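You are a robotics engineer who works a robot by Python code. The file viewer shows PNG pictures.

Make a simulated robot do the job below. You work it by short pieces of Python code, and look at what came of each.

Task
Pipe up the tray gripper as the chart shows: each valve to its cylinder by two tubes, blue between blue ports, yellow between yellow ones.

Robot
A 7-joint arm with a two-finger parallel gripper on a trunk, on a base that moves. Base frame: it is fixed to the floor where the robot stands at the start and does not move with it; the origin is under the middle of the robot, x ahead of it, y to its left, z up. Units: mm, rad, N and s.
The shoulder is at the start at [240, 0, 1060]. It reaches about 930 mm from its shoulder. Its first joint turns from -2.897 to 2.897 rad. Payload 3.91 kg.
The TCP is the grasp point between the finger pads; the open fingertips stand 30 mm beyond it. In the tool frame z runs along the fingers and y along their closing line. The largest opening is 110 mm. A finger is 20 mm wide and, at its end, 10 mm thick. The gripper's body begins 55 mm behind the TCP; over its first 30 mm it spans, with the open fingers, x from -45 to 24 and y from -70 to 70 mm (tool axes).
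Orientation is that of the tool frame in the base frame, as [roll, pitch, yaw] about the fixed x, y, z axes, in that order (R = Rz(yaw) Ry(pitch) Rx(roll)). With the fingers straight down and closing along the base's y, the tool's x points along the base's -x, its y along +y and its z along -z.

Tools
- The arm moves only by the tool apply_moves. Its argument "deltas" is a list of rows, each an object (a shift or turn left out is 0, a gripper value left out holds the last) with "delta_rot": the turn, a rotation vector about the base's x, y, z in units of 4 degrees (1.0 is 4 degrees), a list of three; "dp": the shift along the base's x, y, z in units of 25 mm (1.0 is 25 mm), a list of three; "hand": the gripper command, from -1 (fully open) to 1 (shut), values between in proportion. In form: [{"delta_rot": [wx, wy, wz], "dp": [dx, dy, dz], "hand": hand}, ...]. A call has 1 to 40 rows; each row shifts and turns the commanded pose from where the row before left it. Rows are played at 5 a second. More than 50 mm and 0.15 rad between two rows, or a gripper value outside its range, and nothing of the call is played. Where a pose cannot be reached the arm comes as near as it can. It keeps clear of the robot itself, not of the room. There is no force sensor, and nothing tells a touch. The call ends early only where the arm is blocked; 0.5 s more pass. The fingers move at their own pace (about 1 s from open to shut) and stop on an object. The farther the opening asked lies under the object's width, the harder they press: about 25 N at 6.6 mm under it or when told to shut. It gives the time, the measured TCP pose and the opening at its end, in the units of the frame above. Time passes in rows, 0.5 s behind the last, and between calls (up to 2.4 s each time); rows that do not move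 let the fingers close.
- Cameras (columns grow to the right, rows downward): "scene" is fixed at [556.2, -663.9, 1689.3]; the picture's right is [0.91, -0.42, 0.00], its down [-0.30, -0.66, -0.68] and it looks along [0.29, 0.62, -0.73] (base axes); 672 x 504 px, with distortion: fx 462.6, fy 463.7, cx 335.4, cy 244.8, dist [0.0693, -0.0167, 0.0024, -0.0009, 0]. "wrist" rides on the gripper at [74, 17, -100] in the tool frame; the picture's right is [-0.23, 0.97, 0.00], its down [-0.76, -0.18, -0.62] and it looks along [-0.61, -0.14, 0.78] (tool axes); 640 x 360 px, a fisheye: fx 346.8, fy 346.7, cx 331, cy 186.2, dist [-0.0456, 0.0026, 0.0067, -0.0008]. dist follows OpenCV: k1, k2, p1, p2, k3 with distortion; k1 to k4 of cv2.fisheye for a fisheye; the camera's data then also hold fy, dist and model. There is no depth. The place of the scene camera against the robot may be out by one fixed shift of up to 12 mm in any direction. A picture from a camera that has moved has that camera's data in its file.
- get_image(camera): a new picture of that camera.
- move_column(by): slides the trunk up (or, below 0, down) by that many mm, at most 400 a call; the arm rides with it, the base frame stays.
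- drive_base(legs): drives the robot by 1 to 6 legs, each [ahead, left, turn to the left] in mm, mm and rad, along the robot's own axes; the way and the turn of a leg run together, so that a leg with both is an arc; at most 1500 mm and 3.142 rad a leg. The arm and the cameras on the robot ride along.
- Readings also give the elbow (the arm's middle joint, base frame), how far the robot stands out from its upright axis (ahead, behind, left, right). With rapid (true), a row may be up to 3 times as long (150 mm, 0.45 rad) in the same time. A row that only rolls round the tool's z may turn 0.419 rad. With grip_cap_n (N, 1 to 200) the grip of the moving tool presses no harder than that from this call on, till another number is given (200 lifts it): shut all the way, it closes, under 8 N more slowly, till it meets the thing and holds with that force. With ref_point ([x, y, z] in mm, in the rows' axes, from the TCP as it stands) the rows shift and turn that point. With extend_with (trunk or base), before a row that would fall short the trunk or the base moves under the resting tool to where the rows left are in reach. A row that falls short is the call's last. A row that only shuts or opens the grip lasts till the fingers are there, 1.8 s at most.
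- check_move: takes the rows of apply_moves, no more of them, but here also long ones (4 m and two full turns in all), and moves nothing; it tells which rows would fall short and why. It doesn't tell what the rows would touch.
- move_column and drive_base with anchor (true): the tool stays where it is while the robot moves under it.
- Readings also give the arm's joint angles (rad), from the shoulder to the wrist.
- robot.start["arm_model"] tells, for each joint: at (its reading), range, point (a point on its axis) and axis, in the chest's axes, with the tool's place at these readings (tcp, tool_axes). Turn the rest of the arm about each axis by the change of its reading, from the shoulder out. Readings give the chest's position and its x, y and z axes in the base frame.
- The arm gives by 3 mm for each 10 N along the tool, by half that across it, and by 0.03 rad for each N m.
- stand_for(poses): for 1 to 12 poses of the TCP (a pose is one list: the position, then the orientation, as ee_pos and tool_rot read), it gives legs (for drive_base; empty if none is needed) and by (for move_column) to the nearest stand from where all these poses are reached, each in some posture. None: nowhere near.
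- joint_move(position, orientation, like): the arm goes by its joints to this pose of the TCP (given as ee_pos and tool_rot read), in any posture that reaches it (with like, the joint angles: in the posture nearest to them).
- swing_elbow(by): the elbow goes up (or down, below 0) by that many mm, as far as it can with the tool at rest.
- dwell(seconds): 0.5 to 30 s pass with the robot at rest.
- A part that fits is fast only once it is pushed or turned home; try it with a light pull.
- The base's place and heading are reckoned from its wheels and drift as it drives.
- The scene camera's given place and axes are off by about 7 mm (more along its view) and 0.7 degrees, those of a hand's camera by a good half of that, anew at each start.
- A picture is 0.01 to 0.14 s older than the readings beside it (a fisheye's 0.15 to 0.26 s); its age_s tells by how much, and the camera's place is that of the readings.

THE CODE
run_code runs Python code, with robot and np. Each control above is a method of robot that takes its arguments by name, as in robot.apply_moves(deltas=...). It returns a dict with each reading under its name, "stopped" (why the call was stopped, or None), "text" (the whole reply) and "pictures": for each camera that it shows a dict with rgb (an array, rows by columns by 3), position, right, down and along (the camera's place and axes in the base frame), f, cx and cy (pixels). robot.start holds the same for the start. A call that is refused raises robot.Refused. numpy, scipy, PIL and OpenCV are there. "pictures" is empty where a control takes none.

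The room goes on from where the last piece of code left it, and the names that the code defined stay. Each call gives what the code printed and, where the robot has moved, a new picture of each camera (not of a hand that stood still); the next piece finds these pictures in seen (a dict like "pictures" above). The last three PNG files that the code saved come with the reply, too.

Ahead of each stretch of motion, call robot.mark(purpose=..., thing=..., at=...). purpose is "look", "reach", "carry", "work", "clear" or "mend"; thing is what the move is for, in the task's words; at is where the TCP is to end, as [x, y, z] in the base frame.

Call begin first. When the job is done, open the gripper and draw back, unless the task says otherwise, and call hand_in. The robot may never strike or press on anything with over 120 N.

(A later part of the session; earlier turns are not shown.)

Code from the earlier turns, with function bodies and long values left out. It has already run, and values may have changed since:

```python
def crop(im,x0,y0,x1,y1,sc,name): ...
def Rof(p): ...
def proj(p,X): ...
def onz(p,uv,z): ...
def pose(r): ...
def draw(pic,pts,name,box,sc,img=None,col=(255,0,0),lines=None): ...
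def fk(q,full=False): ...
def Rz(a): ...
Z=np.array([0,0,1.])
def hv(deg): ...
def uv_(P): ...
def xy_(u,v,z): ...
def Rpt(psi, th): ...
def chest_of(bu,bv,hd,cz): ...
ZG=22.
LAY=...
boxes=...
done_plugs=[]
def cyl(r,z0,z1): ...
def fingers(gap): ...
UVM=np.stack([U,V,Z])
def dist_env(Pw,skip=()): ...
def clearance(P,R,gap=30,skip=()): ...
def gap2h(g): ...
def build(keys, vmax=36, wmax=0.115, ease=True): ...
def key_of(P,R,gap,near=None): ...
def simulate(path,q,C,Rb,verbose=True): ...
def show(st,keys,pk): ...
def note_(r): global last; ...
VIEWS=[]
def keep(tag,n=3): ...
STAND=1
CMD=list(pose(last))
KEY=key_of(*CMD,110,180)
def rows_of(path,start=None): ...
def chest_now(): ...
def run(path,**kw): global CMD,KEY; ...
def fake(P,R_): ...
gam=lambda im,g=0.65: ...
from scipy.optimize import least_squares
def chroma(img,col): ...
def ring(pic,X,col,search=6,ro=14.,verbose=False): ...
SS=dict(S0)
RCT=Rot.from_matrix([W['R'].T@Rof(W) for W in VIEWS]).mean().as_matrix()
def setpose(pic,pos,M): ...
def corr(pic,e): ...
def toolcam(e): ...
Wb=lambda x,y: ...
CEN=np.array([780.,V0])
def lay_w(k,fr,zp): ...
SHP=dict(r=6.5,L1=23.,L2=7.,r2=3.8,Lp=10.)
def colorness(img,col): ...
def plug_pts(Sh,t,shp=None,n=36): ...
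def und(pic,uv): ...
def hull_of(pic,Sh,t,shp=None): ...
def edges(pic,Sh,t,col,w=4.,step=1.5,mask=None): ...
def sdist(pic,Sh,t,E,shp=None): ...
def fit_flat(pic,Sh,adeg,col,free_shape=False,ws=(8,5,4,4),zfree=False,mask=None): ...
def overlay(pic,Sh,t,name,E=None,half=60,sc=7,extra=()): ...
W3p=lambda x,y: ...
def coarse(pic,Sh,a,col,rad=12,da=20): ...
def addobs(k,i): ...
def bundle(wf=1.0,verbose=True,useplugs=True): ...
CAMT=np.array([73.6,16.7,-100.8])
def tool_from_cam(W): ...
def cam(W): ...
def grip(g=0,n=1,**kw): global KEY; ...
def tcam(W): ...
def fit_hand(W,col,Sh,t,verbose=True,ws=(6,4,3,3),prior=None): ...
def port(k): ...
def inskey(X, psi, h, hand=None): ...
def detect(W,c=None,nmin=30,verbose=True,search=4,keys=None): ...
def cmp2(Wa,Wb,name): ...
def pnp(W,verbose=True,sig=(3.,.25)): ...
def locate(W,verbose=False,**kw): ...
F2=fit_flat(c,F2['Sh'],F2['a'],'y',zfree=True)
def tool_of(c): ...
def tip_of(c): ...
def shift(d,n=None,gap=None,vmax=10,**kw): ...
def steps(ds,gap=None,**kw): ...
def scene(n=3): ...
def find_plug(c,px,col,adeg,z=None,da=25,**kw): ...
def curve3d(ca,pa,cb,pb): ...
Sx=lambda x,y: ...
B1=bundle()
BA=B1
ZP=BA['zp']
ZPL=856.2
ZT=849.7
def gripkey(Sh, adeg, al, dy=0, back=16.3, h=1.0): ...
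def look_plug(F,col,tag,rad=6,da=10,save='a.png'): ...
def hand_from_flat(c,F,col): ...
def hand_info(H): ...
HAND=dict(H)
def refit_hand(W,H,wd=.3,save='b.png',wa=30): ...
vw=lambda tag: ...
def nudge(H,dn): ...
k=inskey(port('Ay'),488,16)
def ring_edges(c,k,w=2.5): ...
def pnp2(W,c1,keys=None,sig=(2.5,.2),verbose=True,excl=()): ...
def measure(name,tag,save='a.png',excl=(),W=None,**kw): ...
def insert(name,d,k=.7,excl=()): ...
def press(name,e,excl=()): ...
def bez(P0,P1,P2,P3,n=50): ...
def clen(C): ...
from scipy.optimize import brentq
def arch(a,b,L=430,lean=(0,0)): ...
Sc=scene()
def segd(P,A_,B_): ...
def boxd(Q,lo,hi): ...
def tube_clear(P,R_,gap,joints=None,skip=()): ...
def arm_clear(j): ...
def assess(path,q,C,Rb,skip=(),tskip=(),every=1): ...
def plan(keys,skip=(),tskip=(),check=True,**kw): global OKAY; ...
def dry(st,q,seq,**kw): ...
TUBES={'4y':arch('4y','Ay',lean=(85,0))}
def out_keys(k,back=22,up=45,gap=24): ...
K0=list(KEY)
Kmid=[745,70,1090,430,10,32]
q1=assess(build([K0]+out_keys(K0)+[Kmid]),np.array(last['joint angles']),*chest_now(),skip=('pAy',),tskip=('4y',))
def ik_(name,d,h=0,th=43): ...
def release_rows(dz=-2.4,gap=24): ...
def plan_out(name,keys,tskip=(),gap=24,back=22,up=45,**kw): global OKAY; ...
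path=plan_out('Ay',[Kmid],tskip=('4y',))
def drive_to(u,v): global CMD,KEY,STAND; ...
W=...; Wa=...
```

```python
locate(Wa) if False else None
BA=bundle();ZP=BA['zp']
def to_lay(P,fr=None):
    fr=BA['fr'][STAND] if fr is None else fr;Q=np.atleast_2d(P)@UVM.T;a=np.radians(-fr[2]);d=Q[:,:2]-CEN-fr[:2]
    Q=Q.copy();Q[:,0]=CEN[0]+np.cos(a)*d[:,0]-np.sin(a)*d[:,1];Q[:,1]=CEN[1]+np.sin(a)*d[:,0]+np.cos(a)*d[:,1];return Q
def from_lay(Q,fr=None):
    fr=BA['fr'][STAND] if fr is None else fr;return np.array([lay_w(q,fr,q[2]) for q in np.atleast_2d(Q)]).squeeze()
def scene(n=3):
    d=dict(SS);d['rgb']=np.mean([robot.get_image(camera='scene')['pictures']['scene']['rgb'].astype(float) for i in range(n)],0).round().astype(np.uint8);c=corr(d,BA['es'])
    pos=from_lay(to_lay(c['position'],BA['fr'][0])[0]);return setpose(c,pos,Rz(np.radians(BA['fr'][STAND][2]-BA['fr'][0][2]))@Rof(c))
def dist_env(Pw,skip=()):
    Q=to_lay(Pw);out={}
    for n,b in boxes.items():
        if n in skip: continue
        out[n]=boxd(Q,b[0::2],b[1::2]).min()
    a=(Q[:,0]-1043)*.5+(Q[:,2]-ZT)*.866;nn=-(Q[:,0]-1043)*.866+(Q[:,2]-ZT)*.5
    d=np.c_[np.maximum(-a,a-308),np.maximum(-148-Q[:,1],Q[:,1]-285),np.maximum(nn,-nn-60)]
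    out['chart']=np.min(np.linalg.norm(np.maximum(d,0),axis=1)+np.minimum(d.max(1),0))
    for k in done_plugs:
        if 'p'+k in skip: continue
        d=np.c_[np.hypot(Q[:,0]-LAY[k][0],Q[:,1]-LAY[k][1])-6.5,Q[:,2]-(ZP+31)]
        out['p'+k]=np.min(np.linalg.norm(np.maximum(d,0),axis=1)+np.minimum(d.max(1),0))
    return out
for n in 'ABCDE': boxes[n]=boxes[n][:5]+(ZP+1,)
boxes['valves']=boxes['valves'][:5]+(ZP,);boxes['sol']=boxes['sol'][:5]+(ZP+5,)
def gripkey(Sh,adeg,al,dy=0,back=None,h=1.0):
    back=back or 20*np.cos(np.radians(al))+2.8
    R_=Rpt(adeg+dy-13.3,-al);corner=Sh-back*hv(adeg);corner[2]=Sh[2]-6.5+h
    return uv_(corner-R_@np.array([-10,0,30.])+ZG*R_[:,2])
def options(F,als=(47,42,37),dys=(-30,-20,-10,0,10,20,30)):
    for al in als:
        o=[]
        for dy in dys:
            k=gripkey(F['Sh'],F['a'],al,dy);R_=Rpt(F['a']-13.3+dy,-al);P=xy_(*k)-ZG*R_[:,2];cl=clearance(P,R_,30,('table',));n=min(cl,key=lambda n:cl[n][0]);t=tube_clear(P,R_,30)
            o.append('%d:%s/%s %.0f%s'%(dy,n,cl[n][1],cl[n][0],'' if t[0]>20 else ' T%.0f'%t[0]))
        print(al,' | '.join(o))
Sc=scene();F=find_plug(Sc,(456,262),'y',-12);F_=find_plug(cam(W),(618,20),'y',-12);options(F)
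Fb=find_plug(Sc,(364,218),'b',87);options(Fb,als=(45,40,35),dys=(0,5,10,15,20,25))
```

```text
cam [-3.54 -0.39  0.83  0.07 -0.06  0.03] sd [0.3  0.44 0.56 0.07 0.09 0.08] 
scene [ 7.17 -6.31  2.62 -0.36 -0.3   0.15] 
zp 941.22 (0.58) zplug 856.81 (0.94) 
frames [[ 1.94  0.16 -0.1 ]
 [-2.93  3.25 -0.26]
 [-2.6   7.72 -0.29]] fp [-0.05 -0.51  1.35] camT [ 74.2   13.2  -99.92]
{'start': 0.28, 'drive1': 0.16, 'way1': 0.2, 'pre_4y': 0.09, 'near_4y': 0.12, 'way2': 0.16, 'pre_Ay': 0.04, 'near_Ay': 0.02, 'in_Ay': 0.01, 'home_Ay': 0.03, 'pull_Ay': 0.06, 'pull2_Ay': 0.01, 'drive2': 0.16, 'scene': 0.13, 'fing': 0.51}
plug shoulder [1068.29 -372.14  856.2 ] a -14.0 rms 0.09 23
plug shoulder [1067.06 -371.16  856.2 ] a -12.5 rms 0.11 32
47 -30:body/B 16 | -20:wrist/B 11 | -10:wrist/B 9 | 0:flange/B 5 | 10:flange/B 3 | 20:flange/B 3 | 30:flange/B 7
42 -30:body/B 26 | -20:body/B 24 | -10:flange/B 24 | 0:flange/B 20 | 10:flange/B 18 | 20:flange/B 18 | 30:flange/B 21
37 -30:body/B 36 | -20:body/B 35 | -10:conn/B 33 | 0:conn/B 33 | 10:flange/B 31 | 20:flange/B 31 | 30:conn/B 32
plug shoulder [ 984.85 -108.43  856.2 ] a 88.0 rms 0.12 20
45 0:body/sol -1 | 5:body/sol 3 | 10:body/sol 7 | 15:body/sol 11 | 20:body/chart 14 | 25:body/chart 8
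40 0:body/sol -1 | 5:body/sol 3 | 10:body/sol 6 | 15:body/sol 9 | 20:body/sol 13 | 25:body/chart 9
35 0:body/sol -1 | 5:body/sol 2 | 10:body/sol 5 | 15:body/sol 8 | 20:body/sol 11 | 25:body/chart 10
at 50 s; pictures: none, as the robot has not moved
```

```python
BA['e']=B1['e'].copy();BA['es']=B1['es'].copy();BA['fr'][:2]=B1['fr'];ZP=940.8
def update_frame():
    Vs=[w for w in VIEWS if w['stand']==STAND and len(w.get('obs',{}))>=2];f0=BA['fr'][STAND].copy()
    def rs(x):
        r=[(x[:2]-f0[:2])/15,[(x[2]-f0[2])/.5]]
        for w,v in zip(Vs,x[3:].reshape(-1,6)):
            r+=[v[:3]/1.,v[3:]/.13,(proj(corr(cam(w),v),[lay_w(k,x[:3],ZP) for k in w['obs']])-np.array(list(w['obs'].values()))).ravel()/.25]
        return np.concatenate(r)
    f=least_squares(rs,np.r_[f0,np.zeros(6*len(Vs))],loss='soft_l1');BA['fr'][STAND]=f.x[:3];print('frame',f.x[:3],len(Vs))
update_frame()
F=find_plug(cam(W),(618,20),'y',-12);F['Sh']=(F['Sh']+find_plug(scene(),(456,262),'y',-12)['Sh'])/2
def pre_key(F,al,dy,near,h=36):
    k=gripkey(F['Sh'],F['a'],al,dy);ps=F['a']-13.3+dy;ps+=360*np.round((near-ps)/360);b=-hv(ps)*4
    return [k[0]+b[0],k[1]+b[1],k[2]+h,ps,-al,32]
GP=(42,0);k=pre_key(F,*GP,350);print(k)
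path=plan([[900,-330,1065,385,-15,32],[1025,-365,965,352,-38,32],k])
if OKAY: run(path);W,c,G=look_plug(F,'y','pre3')
```

```text
Traceback (most recent call last):
  File "code51", line 1, in <module>
    BA['e']=B1['e'].copy();BA['es']=B1['es'].copy();BA['fr'][:2]=B1['fr'];ZP=940.8
                                                    ~~~~~~~~^^^^
ValueError: could not broadcast input array from shape (3,3) into shape (2,3)
at 50 s; pictures: none, as the robot has not moved
```

```python
BA['fr'][:2]=B1['fr'][:2];ZP=940.8
def update_frame():
    Vs=[w for w in VIEWS if w['stand']==STAND and len(w.get('obs',{}))>=2];f0=BA['fr'][STAND].copy()
    def rs(x):
        r=[(x[:2]-f0[:2])/15,[(x[2]-f0[2])/.5]]
        for w,v in zip(Vs,x[3:].reshape(-1,6)):
            r+=[v[:3]/1.,v[3:]/.13,(proj(corr(cam(w),v),[lay_w(k,x[:3],ZP) for k in w['obs']])-np.array(list(w['obs'].values()))).ravel()/.25]
        return np.concatenate(r)
    f=least_squares(rs,np.r_[f0,np.zeros(6*len(Vs))],loss='soft_l1');BA['fr'][STAND]=f.x[:3];print('frame',f.x[:3],len(Vs))
update_frame();print(BA['e'])
F=find_plug(cam(W),(618,20),'y',-12);F['Sh']=(F['Sh']+find_plug(scene(),(456,262),'y',-12)['Sh'])/2
def pre_key(F,al,dy,near,h=36):
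    k=gripkey(F['Sh'],F['a'],al,dy);ps=F['a']-13.3+dy;ps+=360*np.round((near-ps)/360);b=-hv(ps)*4
    return [k[0]+b[0],k[1]+b[1],k[2]+h,ps,-al,32]
GP=(42,0);k=pre_key(F,*GP,350);print(k)
path=plan([[900,-330,1065,385,-15,32],[1025,-365,965,352,-38,32],k])
if OKAY: run(path);W,c,G=look_plug(F,'y','pre3')
```

```text
frame [-2.82  7.12 -0.31] 1
[-3.48 -0.53  1.85  0.08 -0.06  0.05]
plug shoulder [1066.21 -371.24  856.2 ] a -12.6 rms 0.10 32
plug shoulder [1067.42 -373.11  856.2 ] a -14.0 rms 0.10 23
[np.float64(1047.7002672342737), np.float64(-367.9061551650366), np.float64(899.3364629499043), np.float64(347.4201054710864), -42, 32]
18 rows; hand {'conn': (34.9, 'B', 17)} | tubes (126.9, '4y', 'fore', 17) | arm (75.8, 'B', 17) | ik err 0.0 margin (0.25, 6, 0) q [-1.31  1.4   1.6   1.51  1.94  0.83 -0.31] elbow [ 560. -211. 1086.]
check: every row is in reach
t 53.6 stopped None gap 31.8 q [-1.307, 1.452, 1.649, 1.518, 1.913, 0.785, -0.346] elbow [ 560.46 -208.53 1100.8 ] chest z 1146.9
err uvz [-1.37 -2.24 -1.39] rot [-0.11  0.23  0.21]
plug shoulder [1065.89 -372.17  858.54] a -12.2 rms 0.22 99
hand key [1046.27 -372.12  897.    347.55  -41.71   32.  ] cmd [1047.7  -367.91  899.34  347.42  -42.     32.  ]
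at 54 s; pictures: scene, wrist, a.png
```

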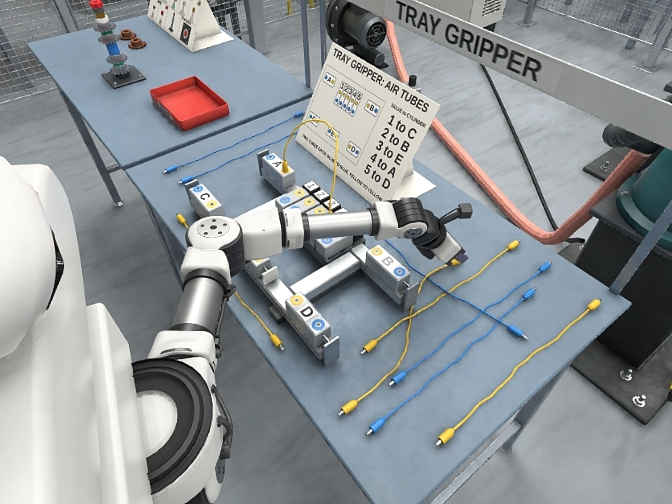

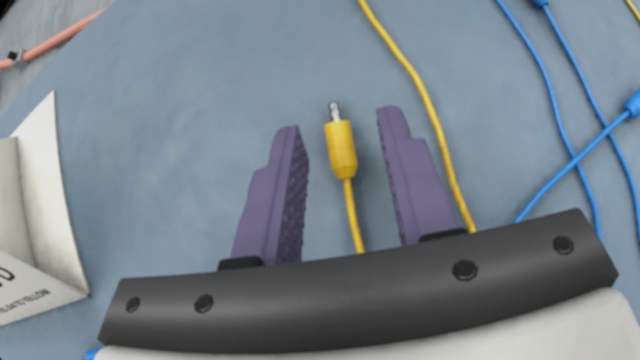

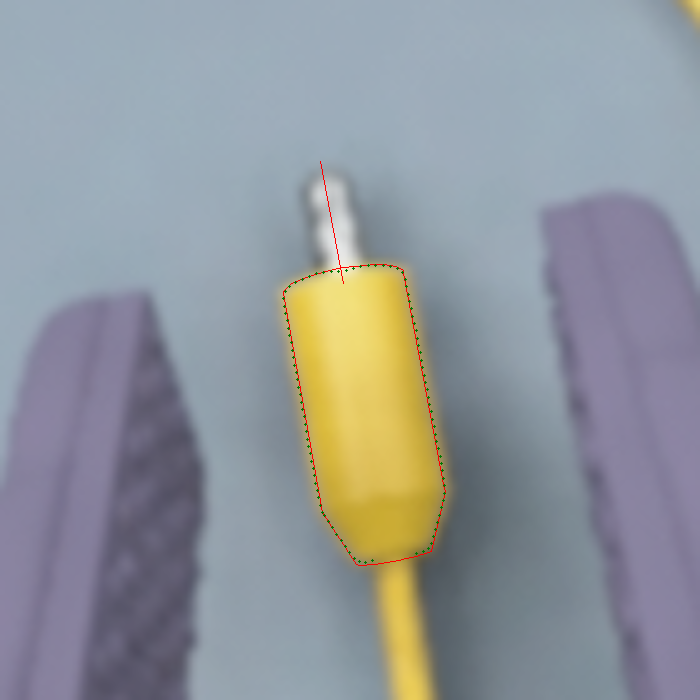

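```python
def tvec(a,pit): return hv(a)*np.cos(np.radians(pit))-Z*np.sin(np.radians(pit))
def fit_free(c,Sh,a,col,pit=0,ws=(5,4,3,3),wp=.02):
    x=np.r_[Sh,a,pit]
    for w in ws:
        E=edges(c,x[:3],tvec(x[3],x[4]),col,w,step=1.0)
        f=least_squares(lambda y:np.r_[sdist(c,y[:3],tvec(y[3],y[4]),E),(y[2]-Sh[2])*.01,y[4]*wp],x,loss='cauchy',f_scale=.4);x=f.x
    sd=np.sqrt(np.diag(np.linalg.inv(f.jac.T@f.jac)))*.2
    print('free fit: shoulder',uv_(x[:3]),'a %.1f pitch(tip down) %.1f (sd %.1f) rms %.2f n %d'%(x[3]-13.3,x[4],sd[4],np.median(abs(f.fun)),len(E)))
    return dict(Sh=x[:3],a=x[3],pit=x[4],t=tvec(x[3],x[4]),E=E,rms=np.median(abs(f.fun)))
G=fit_free(c,G['Sh'],G['a'],'y');overlay(c,G['Sh'],G['t'],'a.png',G['E'],half=60,sc=7)
c3=cam(vw('pre1'));fit_free(c3,onz(c3,(246,72),856),1,'y');fit_free(c3,F2['Sh'],F2['a'],'y');fit_free(cam(vw('at1')),F2['Sh'],F2['a'],'y')
for tg in('pre2','at2'): fit_free(cam(vw(tg)),xy_(1013.5,153,857),102,'y')
```

```text
free fit: shoulder [1065.5  -372.62  863.99] a -13.4 pitch(tip down) -12.2 (sd 0.7) rms 0.11 n 151
free fit: shoulder [1062.64 -371.68  861.37] a -19.8 pitch(tip down) 14.0 (sd 0.5) rms 0.05 n 121
free fit: shoulder [1005.18 -329.02  856.75] a 270.3 pitch(tip down) 9.6 (sd 0.8) rms 0.05 n 138
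free fit: shoulder [1005.32 -330.83  857.35] a 270.0 pitch(tip down) -1.1 (sd 0.8) rms 0.09 n 181
free fit: shoulder [1012.92  153.81  859.45] a 88.7 pitch(tip down) -1.7 (sd 0.8) rms 0.09 n 146
free fit: shoulder [1013.88  152.61  856.79] a 88.7 pitch(tip down) -1.1 (sd 0.6) rms 0.07 n 179
at 54 s; pictures: a.png
```

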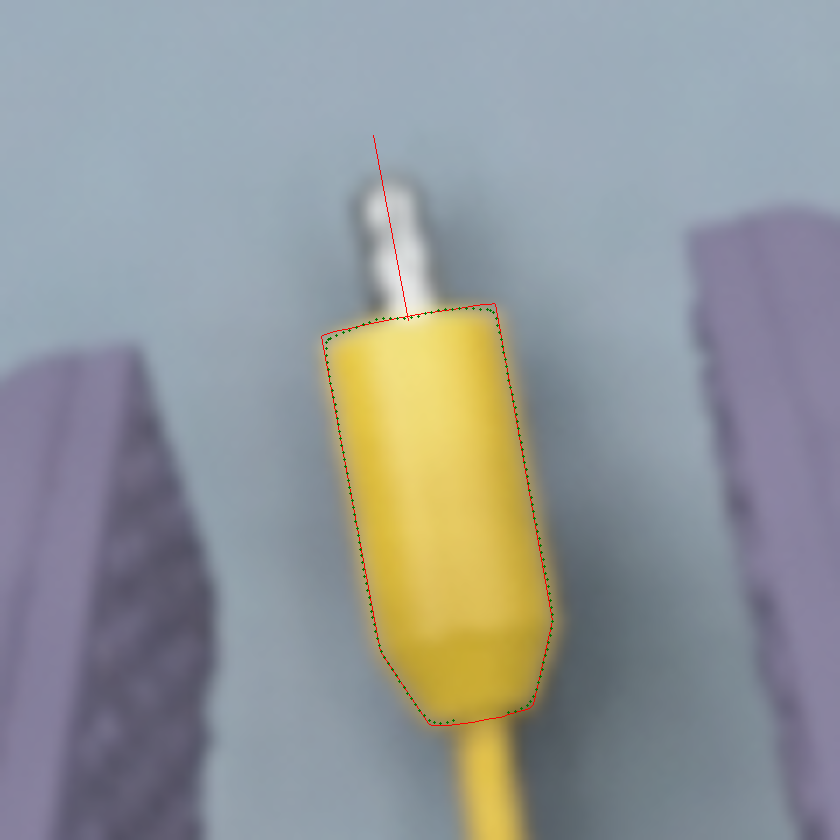

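```python
def yaw_for(c,Sh,a,col,pits=(-8,0,8,16)):
    o=[]
    for pt in pits:
        x=np.r_[Sh,a]
        for w in(4,3,3):
            E=edges(c,x[:3],tvec(x[3],pt),col,w,step=1.0)
            f=least_squares(lambda y:np.r_[sdist(c,y[:3],tvec(y[3],pt),E),(y[2]-Sh[2])*.02],x,loss='cauchy',f_scale=.4);x=f.x
        o.append('p%d: a %.1f z %.1f rms %.2f'%(pt,x[3]-13.3,x[2],np.sqrt(np.mean(np.clip(f.fun,-.6,.6)**2))))
    print(' | '.join(o))
yaw_for(c,np.r_[G['Sh'][:2],857],1,'y');yaw_for(c3,onz(c3,(246,72),856),1,'y')
cd=cam(vw('drive2'));yaw_for(cd,F['Sh'],1,'y')
cs=corr(SS,BA['es']);yaw_for(cs,xy_(1072,-379,856),0,'y')
crop(gam(W['rgb'],.9),300,80,420,260,5,'a.png')
```

```text
p-8: a -12.9 z 861.8 rms 0.23 | p0: a -12.2 z 858.8 rms 0.26 | p8: a -11.4 z 857.4 rms 0.27 | p16: a -10.7 z 857.4 rms 0.24
p-8: a -8.5 z 860.3 rms 0.30 | p0: a -12.6 z 858.6 rms 0.25 | p8: a -16.4 z 858.6 rms 0.19 | p16: a -20.2 z 860.4 rms 0.16
p-8: a -7.9 z 846.9 rms 0.21 | p0: a -12.2 z 851.5 rms 0.14 | p8: a -16.1 z 860.5 rms 0.12 | p16: a -20.3 z 873.9 rms 0.22
p-8: a -18.8 z 839.9 rms 0.20 | p0: a -14.2 z 847.1 rms 0.16 | p8: a -8.8 z 861.7 rms 0.13 | p16: a -3.9 z 891.7 rms 0.15
at 54 s; pictures: a.png
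```

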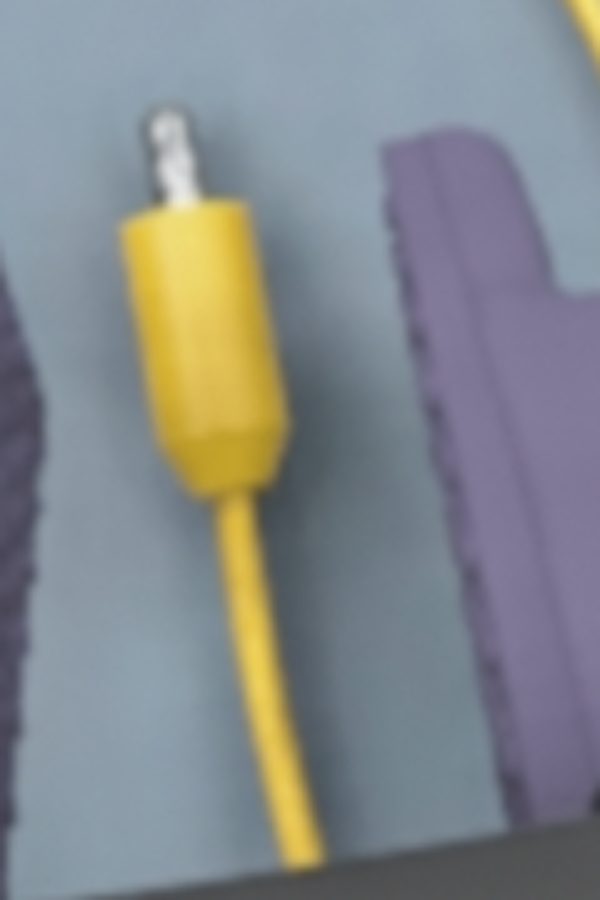

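```python
def fit_len(c,Sh,a,col,ws=(5,4,3,3)):
    x=np.r_[Sh,a,0]
    sh=lambda y:dict(SHP,r=SHP['r']+y[4],r2=SHP['r2']+y[4])
    for w in ws:
        E=edges(c,x[:3],hv(x[3]),col,w,step=1.0)
        f=least_squares(lambda y:np.r_[sdist(c,y[:3],hv(y[3]),E,sh(y)),(y[2]-Sh[2])*.01,y[4]*1.],x,loss='cauchy',f_scale=.4);x=f.x
    return dict(Sh=x[:3],a=x[3],E=E,rms=float(np.median(abs(f.fun))),dr=x[4])
for tg,S_,a in[('pre1',F2['Sh'],F2['a']),('at1',F2['Sh'],F2['a']),('pre2',xy_(1013.5,153,857),102),('at2',xy_(1013.5,153,857),102),('pre3',np.r_[G['Sh'][:2],857],1)]:
    g=fit_len(cam(vw(tg)),S_,a,'y');g0=fit_flat(cam(vw(tg)),S_,a,'y',zfree=True);print(tg,uv_(g['Sh']),'dr %.2f rms %.2f'%(g['dr'],g['rms']),'fixed r: z %.2f'%g0['Sh'][2])
def look_plug(F,col,tag,rad=6,da=10,save='a.png',W=None):
    W=W or keep(tag);c=cam(W);Sh,a=coarse(c,np.r_[F['Sh'][:2],ZPL],F['a'],col,rad=rad,da=da)
    G=fit_len(c,Sh,a,col);print('plug shoulder',uv_(G['Sh']),'a %.1f'%(G['a']-13.3),'rms %.2f dr %.2f'%(G['rms'],G['dr']),len(G['E']))
    print('hand key',np.round(key_of(*tool_of(c),KEY[5],KEY[3]),2),'cmd',np.round(KEY,2))
    if save: overlay(c,G['Sh'],hv(G['a']),save,G['E'],half=70,sc=5)
    return W,c,G
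W,c,G=look_plug(F,'y','pre3',W=W,save=None)
def descend(c,G,col,al,dy,tag,gap=27):
    z=.5*G['Sh'][2]+.5*ZPL;G=fit_flat(c,np.r_[G['Sh'][:2],z],G['a'],col,ws=(4,3))
    k=gripkey(G['Sh'],G['a'],al,dy,h=.8);ps=G['a']-13.3+dy;ps+=360*np.round((KEY[3]-ps)/360)
    e=np.array(key_of(*tool_of(c),0,KEY[3])[:3])-KEY[:3];k=k-.4*e;b=-hv(ps)*1.5
    path=plan([[k[0]+b[0],k[1]+b[1],k[2]+15,ps,-al,gap+1],[*k,ps,-al,gap]],vmax=14,check=False);run(path)
    W,c,G=look_plug(G,col,tag,rad=3);H=hand_from_flat(c,G,col);hand_info(H);return W,c,G,H
W,c,G,H=descend(c,G,'y',*GP,'at3')
```

```text
pre1 [1005.26 -330.7   854.42] dr 0.10 rms 0.05 fixed r: z 856.39
at1 [1005.45 -331.2   855.9 ] dr 0.07 rms 0.06 fixed r: z 856.68
pre2 [1012.84  154.2   856.9 ] dr 0.08 rms 0.06 fixed r: z 858.13
at2 [1013.83  152.81  855.53] dr 0.05 rms 0.06 fixed r: z 855.93
pre3 [1067.08 -371.94  853.42] dr 0.24 rms 0.05 fixed r: z 858.30
plug shoulder [1067.08 -371.94  853.42] a -12.2 rms 0.05 dr 0.24 145
hand key [1046.27 -372.12  897.    347.55  -41.71   32.  ] cmd [1047.7  -367.91  899.34  347.42  -42.     32.  ]
5 rows; hand {'body': (30.4, 'B', 4), 'conn': (24.9, 'B', 2), 'flange': (18.4, 'B', 4), 'wrist': (23.6, 'B', 4), 'fing': (0.3, 'table', 4)} | tubes (118.0, '4y', 'fore', 4) | arm (39.5, 'B', 4) | ik err 0.0 margin (0.72, 2, 0) q [-1.29  1.39  1.67  1.47  1.96  0.75 -0.32] elbow [ 565. -217. 1078.]
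t 54.9 stopped None gap 27.6 q [-1.288, 1.401, 1.681, 1.466, 1.944, 0.738, -0.326] elbow [ 568.99 -217.63 1084.9 ] chest z 1146.9
err uvz [-1.58 -0.59  0.57] rot [-0.11  0.23 -0.09]
plug shoulder [1065.87 -372.34  856.03] a -12.7 rms 0.09 dr 0.13 180
hand key [1051.49 -369.73  863.44  347.56  -41.8    27.  ] cmd [1052.11 -367.    862.68  347.66  -42.     27.  ]
Sh [ 5.95 -0.   37.26] alpha 41.80 | far corner: 16.7 behind, 5.2 past axis | near corner 1.8 behind
at 55 s; pictures: scene, wrist, a.png
```

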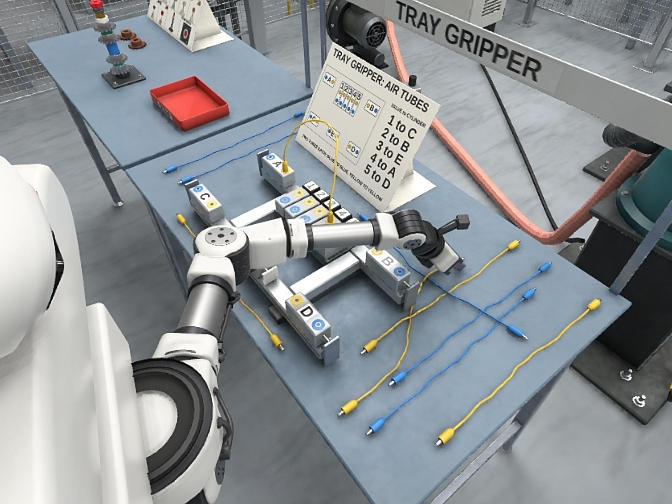

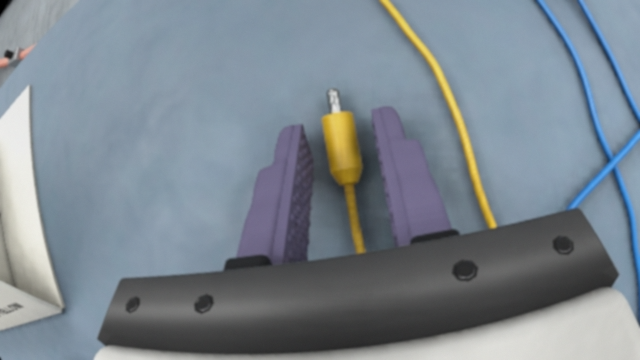

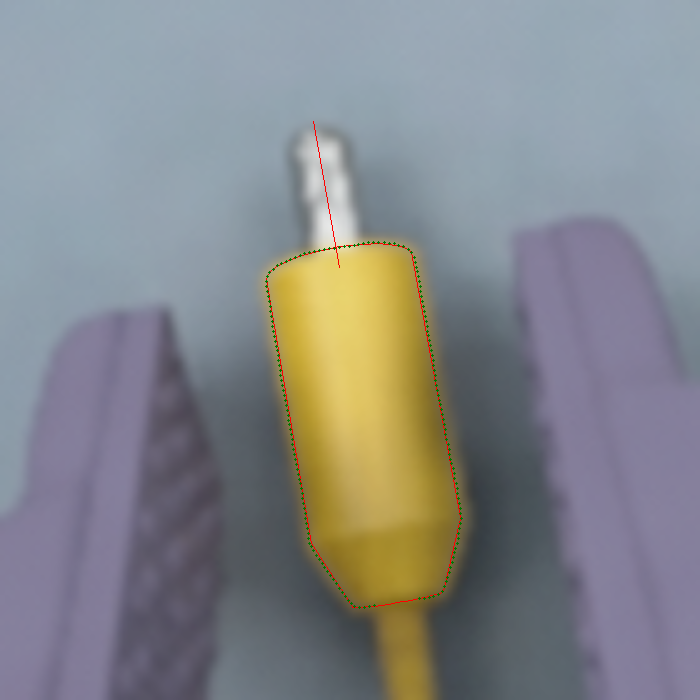

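```python
def close(H,tag):
    global HAND
    grip(0);W=keep(tag);H=dict(H);nudge(H,.6)
    Sh,t=refit_hand(W,H,save='b.png');H2=dict(H,Sh=Sh,t=t);n=np.array([t[2],0,-t[0]]);dn=(Sh-H['Sh'])@n
    nudge(H2,-dn+.5*(dn-.5));H2['W']=W;HAND=H2;hand_info(HAND);print('t',HAND['t'])
close(H,'grip3')
k=inskey(port('3y'),192,16);print(k)
path=plan([[1052,-388,888,345,-41,0],[985,-440,975,320,-22,0],[850,-350,1035,262,12,0],[822,-190,1030,210,38,0],[842,-122,1005,194,46,0],k])
```

```text
t 55.7 stopped None gap 12.7 q [-1.29, 1.4, 1.682, 1.468, 1.948, 0.737, -0.328] elbow [ 566.85 -217.13 1084.7 ] chest z 1146.9
slide 0.47 lateral -0.29 toward camera 1.79 yaw -0.2 tilt 0.0 rms 0.12 n 109
Sh [ 7.13 -0.36 36.64] alpha 41.80 | far corner: 17.2 behind, 6.5 past axis | near corner 2.3 behind
t [ 0.75 -0.    0.67]
[848.568152779201, -105.17246216173675, 985.8742479767163, 192, 48.19615922339411, 0]
30 rows; hand {'conn': (26.4, 'B', 0), 'flange': (27.3, 'B', 0), 'fing': (12.6, 'table', 0)} | tubes (18.3, '4y', 'fing', 27) | arm (52.7, 'B', 0) | ik err 0.0 margin (0.29, 7, 29) q [-2.01  1.56  1.59  1.85  1.9   0.76  2.71] elbow [ 321. -146. 1143.]
check: every row is in reach
at 56 s; pictures: scene, wrist, b.png
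```

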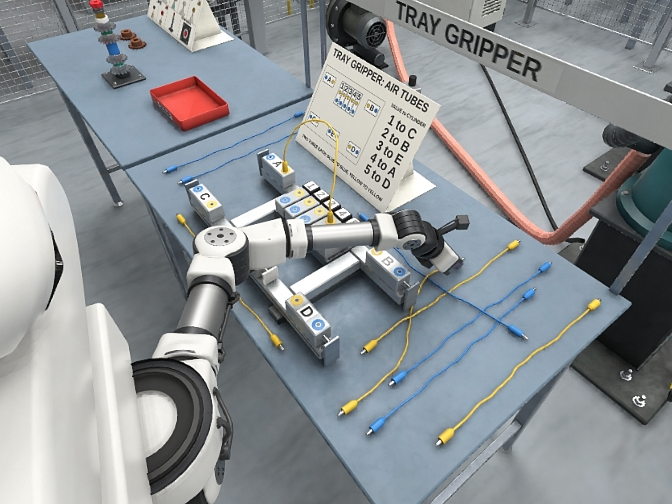

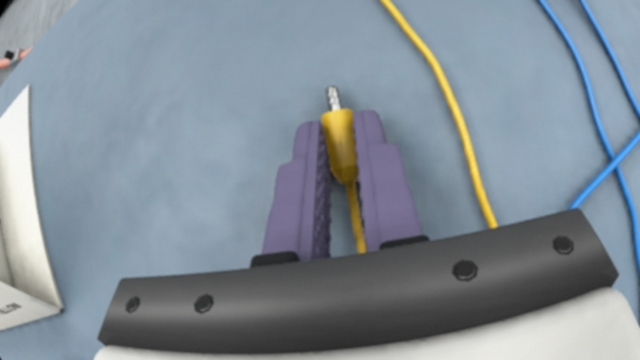

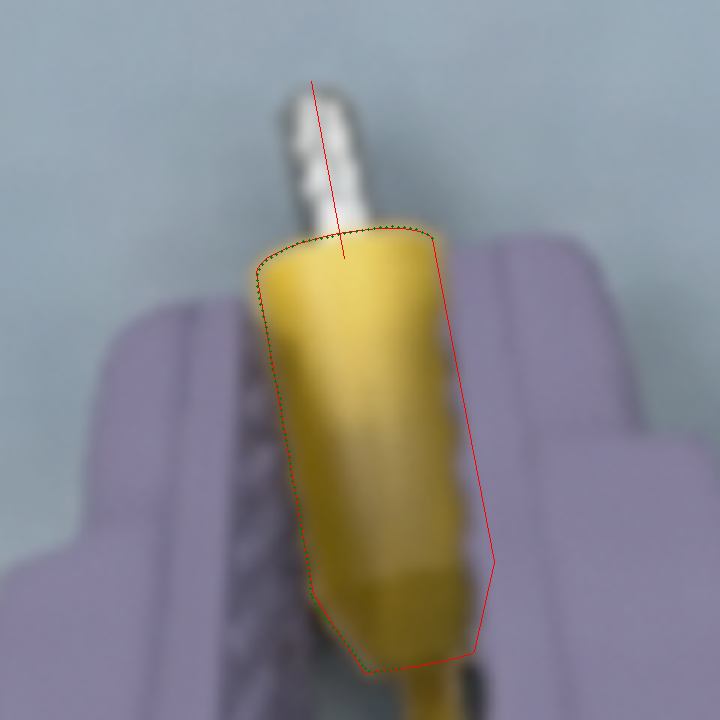

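```python
robot.mark(purpose='carry',thing='yellow tube end to yellow port of valve 3',at=[float(x) for x in port('3y')+[0,0,30]])
path=plan([[1052,-395,888,343,-41,0],[1005,-450,955,325,-28,0],[900,-440,1030,285,-2,0]])
if OKAY: run(path);Sc=scene();crop(Sc['rgb'],280,180,560,450,4,'a.png')
```

```text
14 rows; hand {'conn': (25.8, 'B', 0), 'flange': (25.7, 'B', 0), 'wrist': (34.3, 'B', 0), 'fing': (10.5, 'table', 0)} | tubes (125.4, '4y', 'fore', 0) | arm (50.3, 'B', 0) | ik err 0.0 margin (0.39, 2, 13) q [-1.19  1.78  1.49  1.59  1.34  1.61  0.65] elbow [ 593. -241. 1224.]
check: every row is in reach
t 59.4 stopped None gap 12.7 q [-1.189, 1.799, 1.517, 1.593, 1.321, 1.592, 0.653] elbow [ 588.42 -235.89 1230.4 ] chest z 1146.9
err uvz [-0.91 -1.14 -1.39] rot [-0.04 -0.06 -0.06]
at 59 s; pictures: scene, wrist, a.png
```

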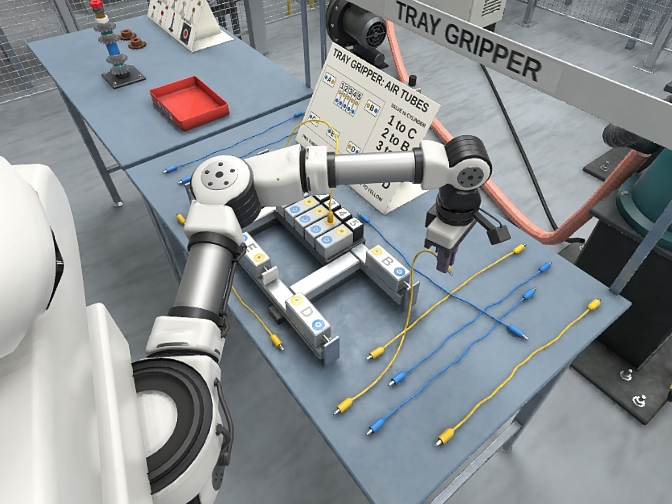

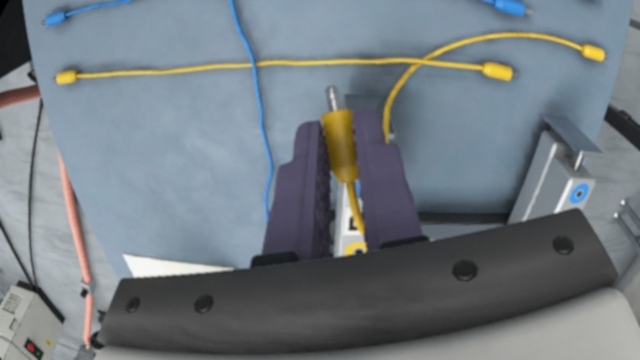

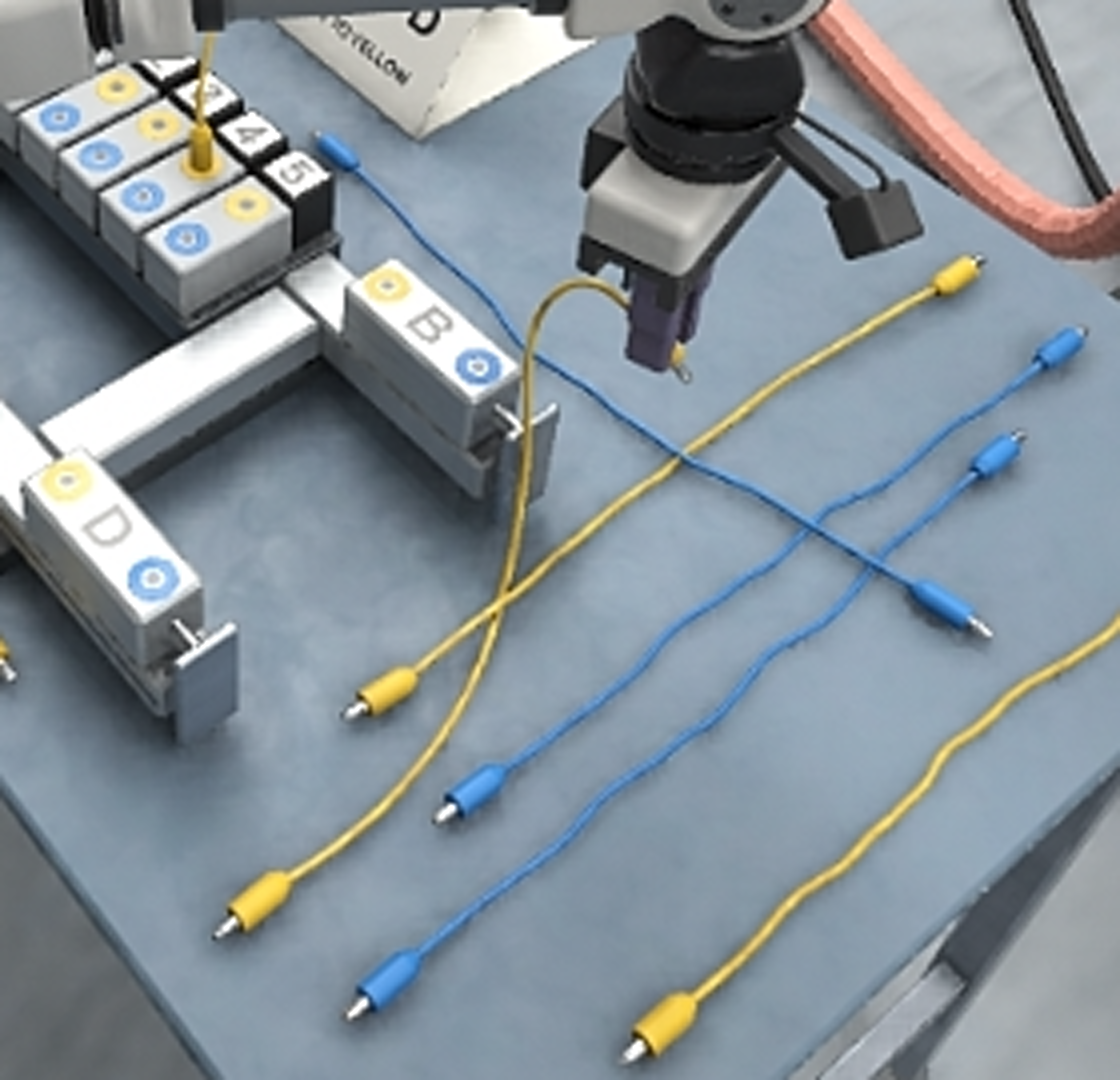

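```python
k=inskey(port('3y'),515,16);print(k)
path=plan([[815,-360,1055,375,3,0],[775,-215,1050,470,22,0],[825,-108,1008,511,44,0],k])
if OKAY: run(path);W,c,d=measure('3y','pre_3y');Sc=scene();crop(Sc['rgb'],260,160,540,430,4,'b.png')
```

```text
[849.2735712920886, -101.31705856191665, 985.8742479767163, 515, 48.19615922339411, 0]
39 rows; hand {'fing': (23.5, 'p4y', 38)} | tubes (30.9, '4y', 'fing', 38) | arm (143.7, 'E', 38) | ik err 0.0 margin (0.27, 2, 12) q [-1.92  1.51  1.53  1.46  1.05  0.97 -2.3 ] elbow [ 353. -145. 1126.]
check: every row is in reach
t 67.7 stopped None gap 12.6 q [-1.925, 1.592, 1.627, 1.466, 0.916, 0.895, -2.239] elbow [ 351.7  -144.89 1155.1 ] chest z 1148.0
err uvz [-0.75 -1.67 -0.04] rot [ 0.13 -0.25  0.  ]
pnp ['Bb', '2y', '3b', '3y', '4b', '5b', '5y'] shift uvz [-0.1   0.85 -1.84] rot [ 0.02 -0.03 -0.07] rms 0.26 sd [0.19 0.26 0.16 0.1  0.06 0.06]
pnp2 {'By': 64, 'Bb': 48, '1y': 17, '2y': 64, '3b': 64, '3y': 64, '4b': 64, '5b': 64, '5y': 64} shift [-0.23  0.89 -2.08] rot [-0.08 -0.02 -0.05] bias [0.09 0.04] med 0.09 sd [0.1  0.09 0.06]
tip - port [ 1.26 -1.26 14.02] (away from camera 1.67, sideways -0.61) axis deg [ 0.14 -0.25]
at 68 s; pictures: scene, wrist, a.png, b.png
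```

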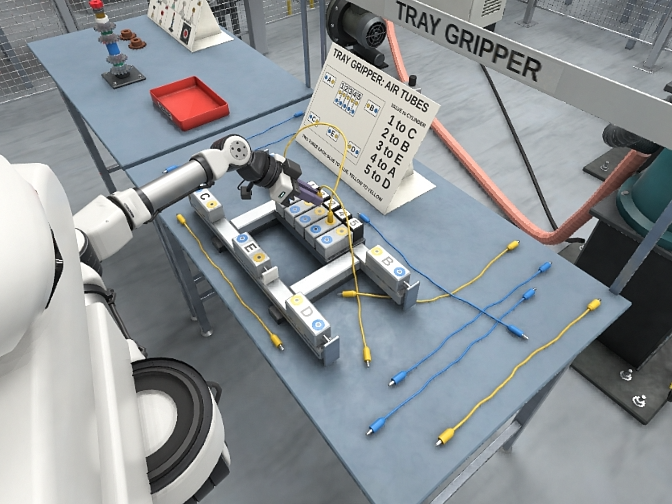

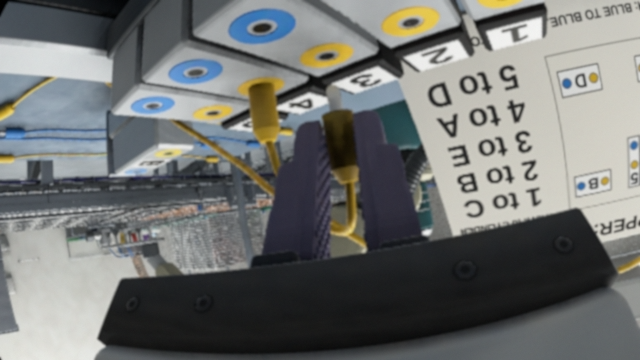

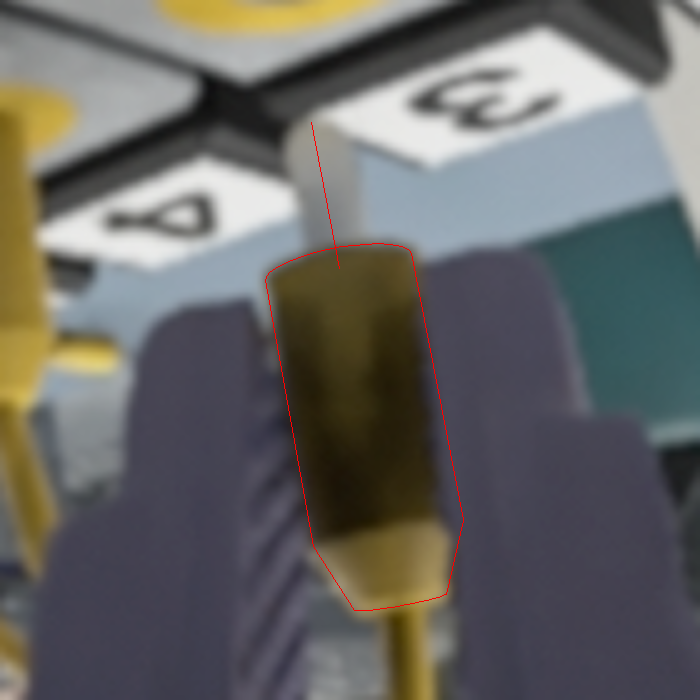

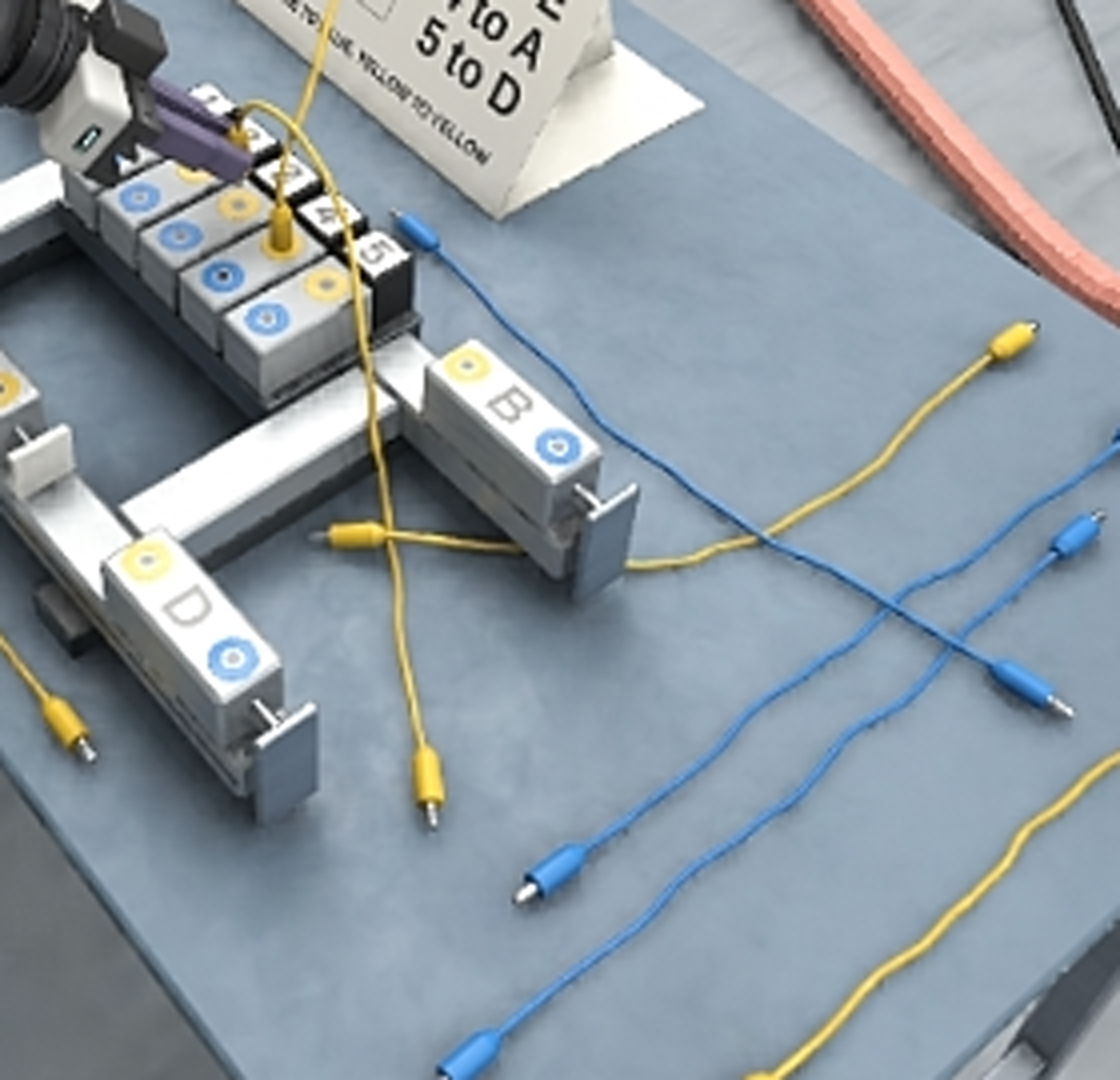

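```python
def near(name,d,excl=(),h=3.2):
    dz=d[2]-h;steps([[-d[0]*.6,-d[1]*.6,-dz*.4],[-d[0]*.3,-d[1]*.3,-dz*.4],[0,0,-dz*.2]]);return measure(name,'near_'+name,excl=excl,save=None)
def errz(): return (pose(last)[0]-CMD[0])[2]
def press(name,e,excl=()):
    rest=e[2]+14+5.8-min(max(0,errz()),3)*.3
    steps([[0,0,-rest*f] for f in(.26,.24,.2,.17,.13)]);W,c,e1=measure(name,'home_'+name,save=None,excl=excl)
    if e1[2]>-13.4: print('NOT HOME?');return None
    up=errz()+2.6
    steps([[0,0,up*f] for f in(.38,.36,.26)]);W,c,e2=measure(name,'pull_'+name,save='b.png',excl=excl)
    print('HOLDS' if e2[2]-e1[2]<.5 else 'CAME UP','pull err %.1f'%errz());return e2
def run(path,**kw):
    global CMD,KEY,last
    for i in range(0,len(path),40):
        pt=path[i:i+40];r=robot.apply_moves(deltas=rows_of(pt),**kw);last=r
        P,R_=pose(r);CMD=[pt[-1][0],pt[-1][1]];KEY=[float(x) for x in pt[-1][3]]
        e=P-CMD[0];print('t',r['time_s'],'gap',r['finger_gap'],'err uvz',uv_(e),'elbow',uv_(r['elbow']).round(),'q',np.round(r['joint angles'],2))
        if r['stopped'] or np.linalg.norm(e)>12: print('!!',r['text']);raise RuntimeError('stopped')
    return r
def locate(W,verbose=False,**kw):
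    detect(W,verbose=verbose,search=7,**kw)
    if not W['obs']: print('no rings');return cam(W)
    c=pnp(W,False);detect(W,c,verbose=verbose,search=2,**kw)
    return pnp(W,verbose) if W['obs'] else c
def plug_in(name,d,excl=()):
    W,c,d=near(name,d,excl)
    if np.hypot(*d[:2])>3: print('far off');return None
    return insert(name,d,excl=excl)
e=plug_in('3y',d)
```

```text
t 69.1 gap 12.6 err uvz [ 0.   -1.38 -1.32] elbow [ 351. -141. 1149.] q [-1.93  1.58  1.64  1.46  0.92  0.89 -2.22]
pnp2 {'By': 60, '1y': 54, '2b': 32, '2y': 64, '3b': 64, '3y': 63, '4b': 64, '5b': 64, '5y': 64} shift [ 0.42  0.01 -1.14] rot [-0.06 -0.12 -0.12] bias [0.07 0.05] med 0.09 sd [0.08 0.07 0.05]
tip - port [-0.64  0.12  3.96] (away from camera -0.62, sideways -0.16) axis deg [ 0.11 -0.22]
t 70.3 gap 12.6 err uvz [ 0.12 -1.95  0.64] elbow [ 349. -144. 1143.] q [-1.93  1.56  1.65  1.46  0.93  0.87 -2.21]
pnp2 {'By': 63, '1y': 64, '2b': 64, '2y': 64, '3b': 64, '3y': 58, '4b': 64, '5b': 64, '5y': 64} shift [ 0.05  1.21 -1.27] rot [-0.02 -0.02 -0.06] bias [0.09 0.09] med 0.10 sd [0.07 0.06 0.04]
tip - port [ 0.45 -0.66 -5.44] (away from camera 0.69, sideways -0.41) axis deg [ 0.52 -0.39]
t 71.7 gap 12.6 err uvz [-1.26 -2.14  5.81] elbow [ 353. -145. 1135.] q [-1.93  1.54  1.65  1.46  0.93  0.86 -2.2 ]
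pnp2 {'1b': 40, '1y': 64, '2b': 64, '2y': 64, '3b': 64, '3y': 47, '4b': 64, '5b': 63, '5y': 60} shift [-0.32  0.37 -0.55] rot [ 0.04 -0.14 -0.05] bias [0.19 0.12] med 0.11 sd [0.07 0.06 0.04]
tip - port [  0.52  -0.69 -14.06] (away from camera 0.76, sideways -0.41) axis deg [ 0.89 -0.48]
t 72.6 gap 12.6 err uvz [-0.85 -2.13 -2.4 ] elbow [ 353. -146. 1139.] q [-1.92  1.55  1.66  1.46  0.93  0.87 -2.2 ]
pnp2 {'1b': 39, '1y': 64, '2b': 64, '2y': 64, '3b': 64, '3y': 47, '4b': 64, '5b': 61, '5y': 61} shift [ 0.56  0.96 -2.52] rot [-0.31 -0.07 -0.01] bias [0.17 0.13] med 0.11 sd [0.07 0.06 0.04]
tip - port [  0.48  -0.7  -14.1 ] (away from camera 0.73, sideways -0.43) axis deg [ 0.64 -0.49]
HOLDS pull err -2.4
at 73 s; pictures: scene, wrist, a.png, b.png
```

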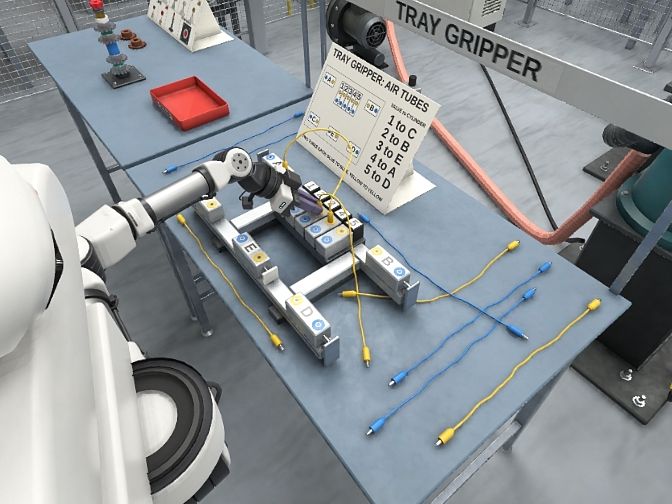

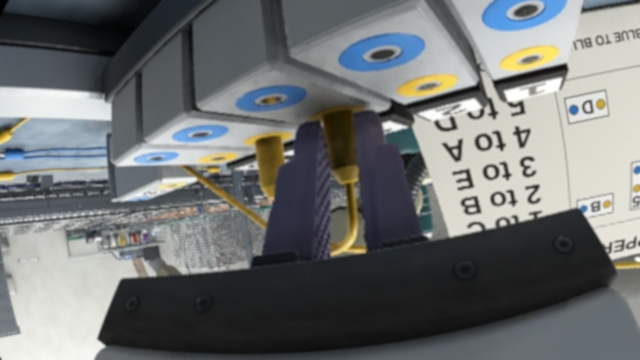

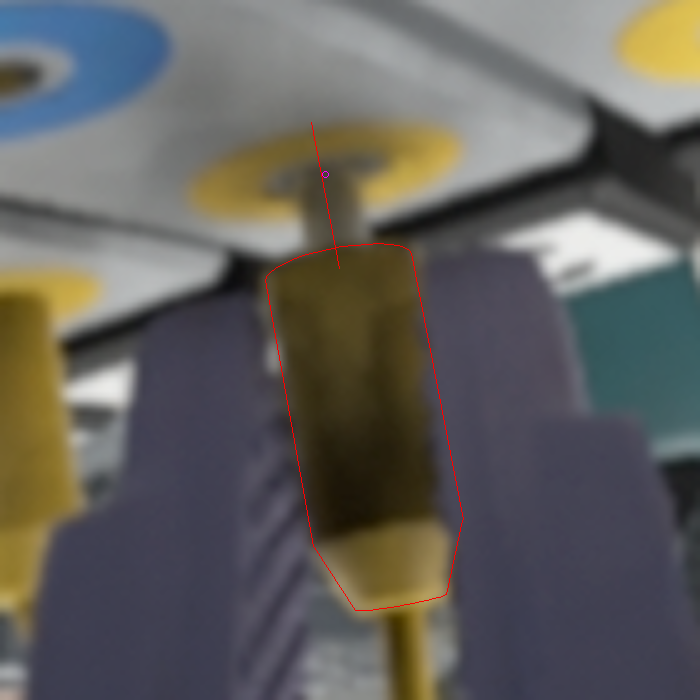

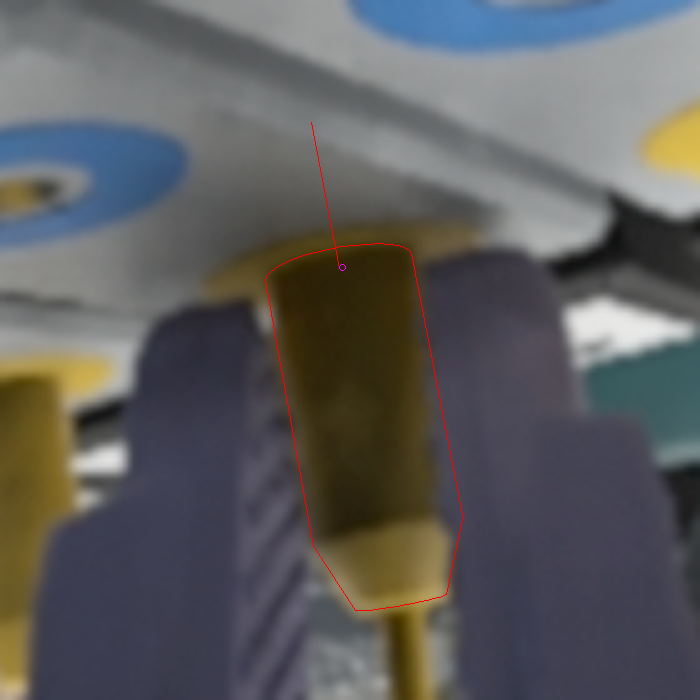

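```python
done_plugs.append('3y');update_frame()
Sc=scene();Fy3=find_plug(Sc,(366,354),'y',243);Fy4a=find_plug(Sc,(349,294),'y',135);Fy4b=find_plug(Sc,(514,245),'y',0);Fb=find_plug(Sc,(364,218),'b',87)
def loose(name,F,L=430):
    A_=np.r_[LAY[name],ZP+30];rear=uv_(F['Sh']-30*hv(F['a']));t=uv_(hv(F['a']));D=np.linalg.norm(rear[:2]-A_[:2])
    f=lambda h:bez(A_,A_+[0,0,h],rear-t*D*.45,rear)
    try: return f(brentq(lambda h:clen(f(h))-L,1,600))
    except ValueError: return f(80)
TUBES['3y']=loose('3y',Fy3);TUBES['4y']=arch('4y','Ay',lean=(140,0));print(TUBES['4y'][25],TUBES['3y'][:,2].max())
draw(Sc,[],'a.png',(250,110,470,380),4,lines=[from_lay(t) for t in TUBES.values()])
GP=(42,18);k=pre_key(Fb,*GP,460);print(k)
path=plan_out('3y',[[815,-180,1085,490,15,32],[960,-255,1040,470,-25,32],[990,-180,950,466,-40,32],k])
```

```text
frame [-2.82  6.67 -0.25] 6
plug shoulder [ 722.8  -435.94  856.2 ] a 236.1 rms 0.20 27
plug shoulder [ 786.32 -278.87  856.2 ] a 145.0 rms 0.13 25
plug shoulder [1215.18 -419.66  856.2 ] a -0.4 rms 0.10 22
plug shoulder [ 984.7  -109.69  856.2 ] a 88.2 rms 0.13 20
[ 974.05  -38.6  1088.72] 1035.6118420502619
[np.float64(984.6905721378757), np.float64(-129.19090682074417), np.float64(899.3364633366265), np.float64(466.2182196475154), -42, 32]
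23 rows; hand {'body': (21.5, 'sol', 22), 'fing': (12.4, 'valves', 0)} | tubes (11.1, '3y', 'fing', 0) | arm (99.6, 'B', 22) | ik err 0.0 margin (0.18, 2, 11) q [-0.82  1.59  2.05  0.57  1.86  1.53 -1.88] elbow [ 677. -333. 1138.]
check: every row is in reach
at 73 s; pictures: scene, wrist, a.png
```

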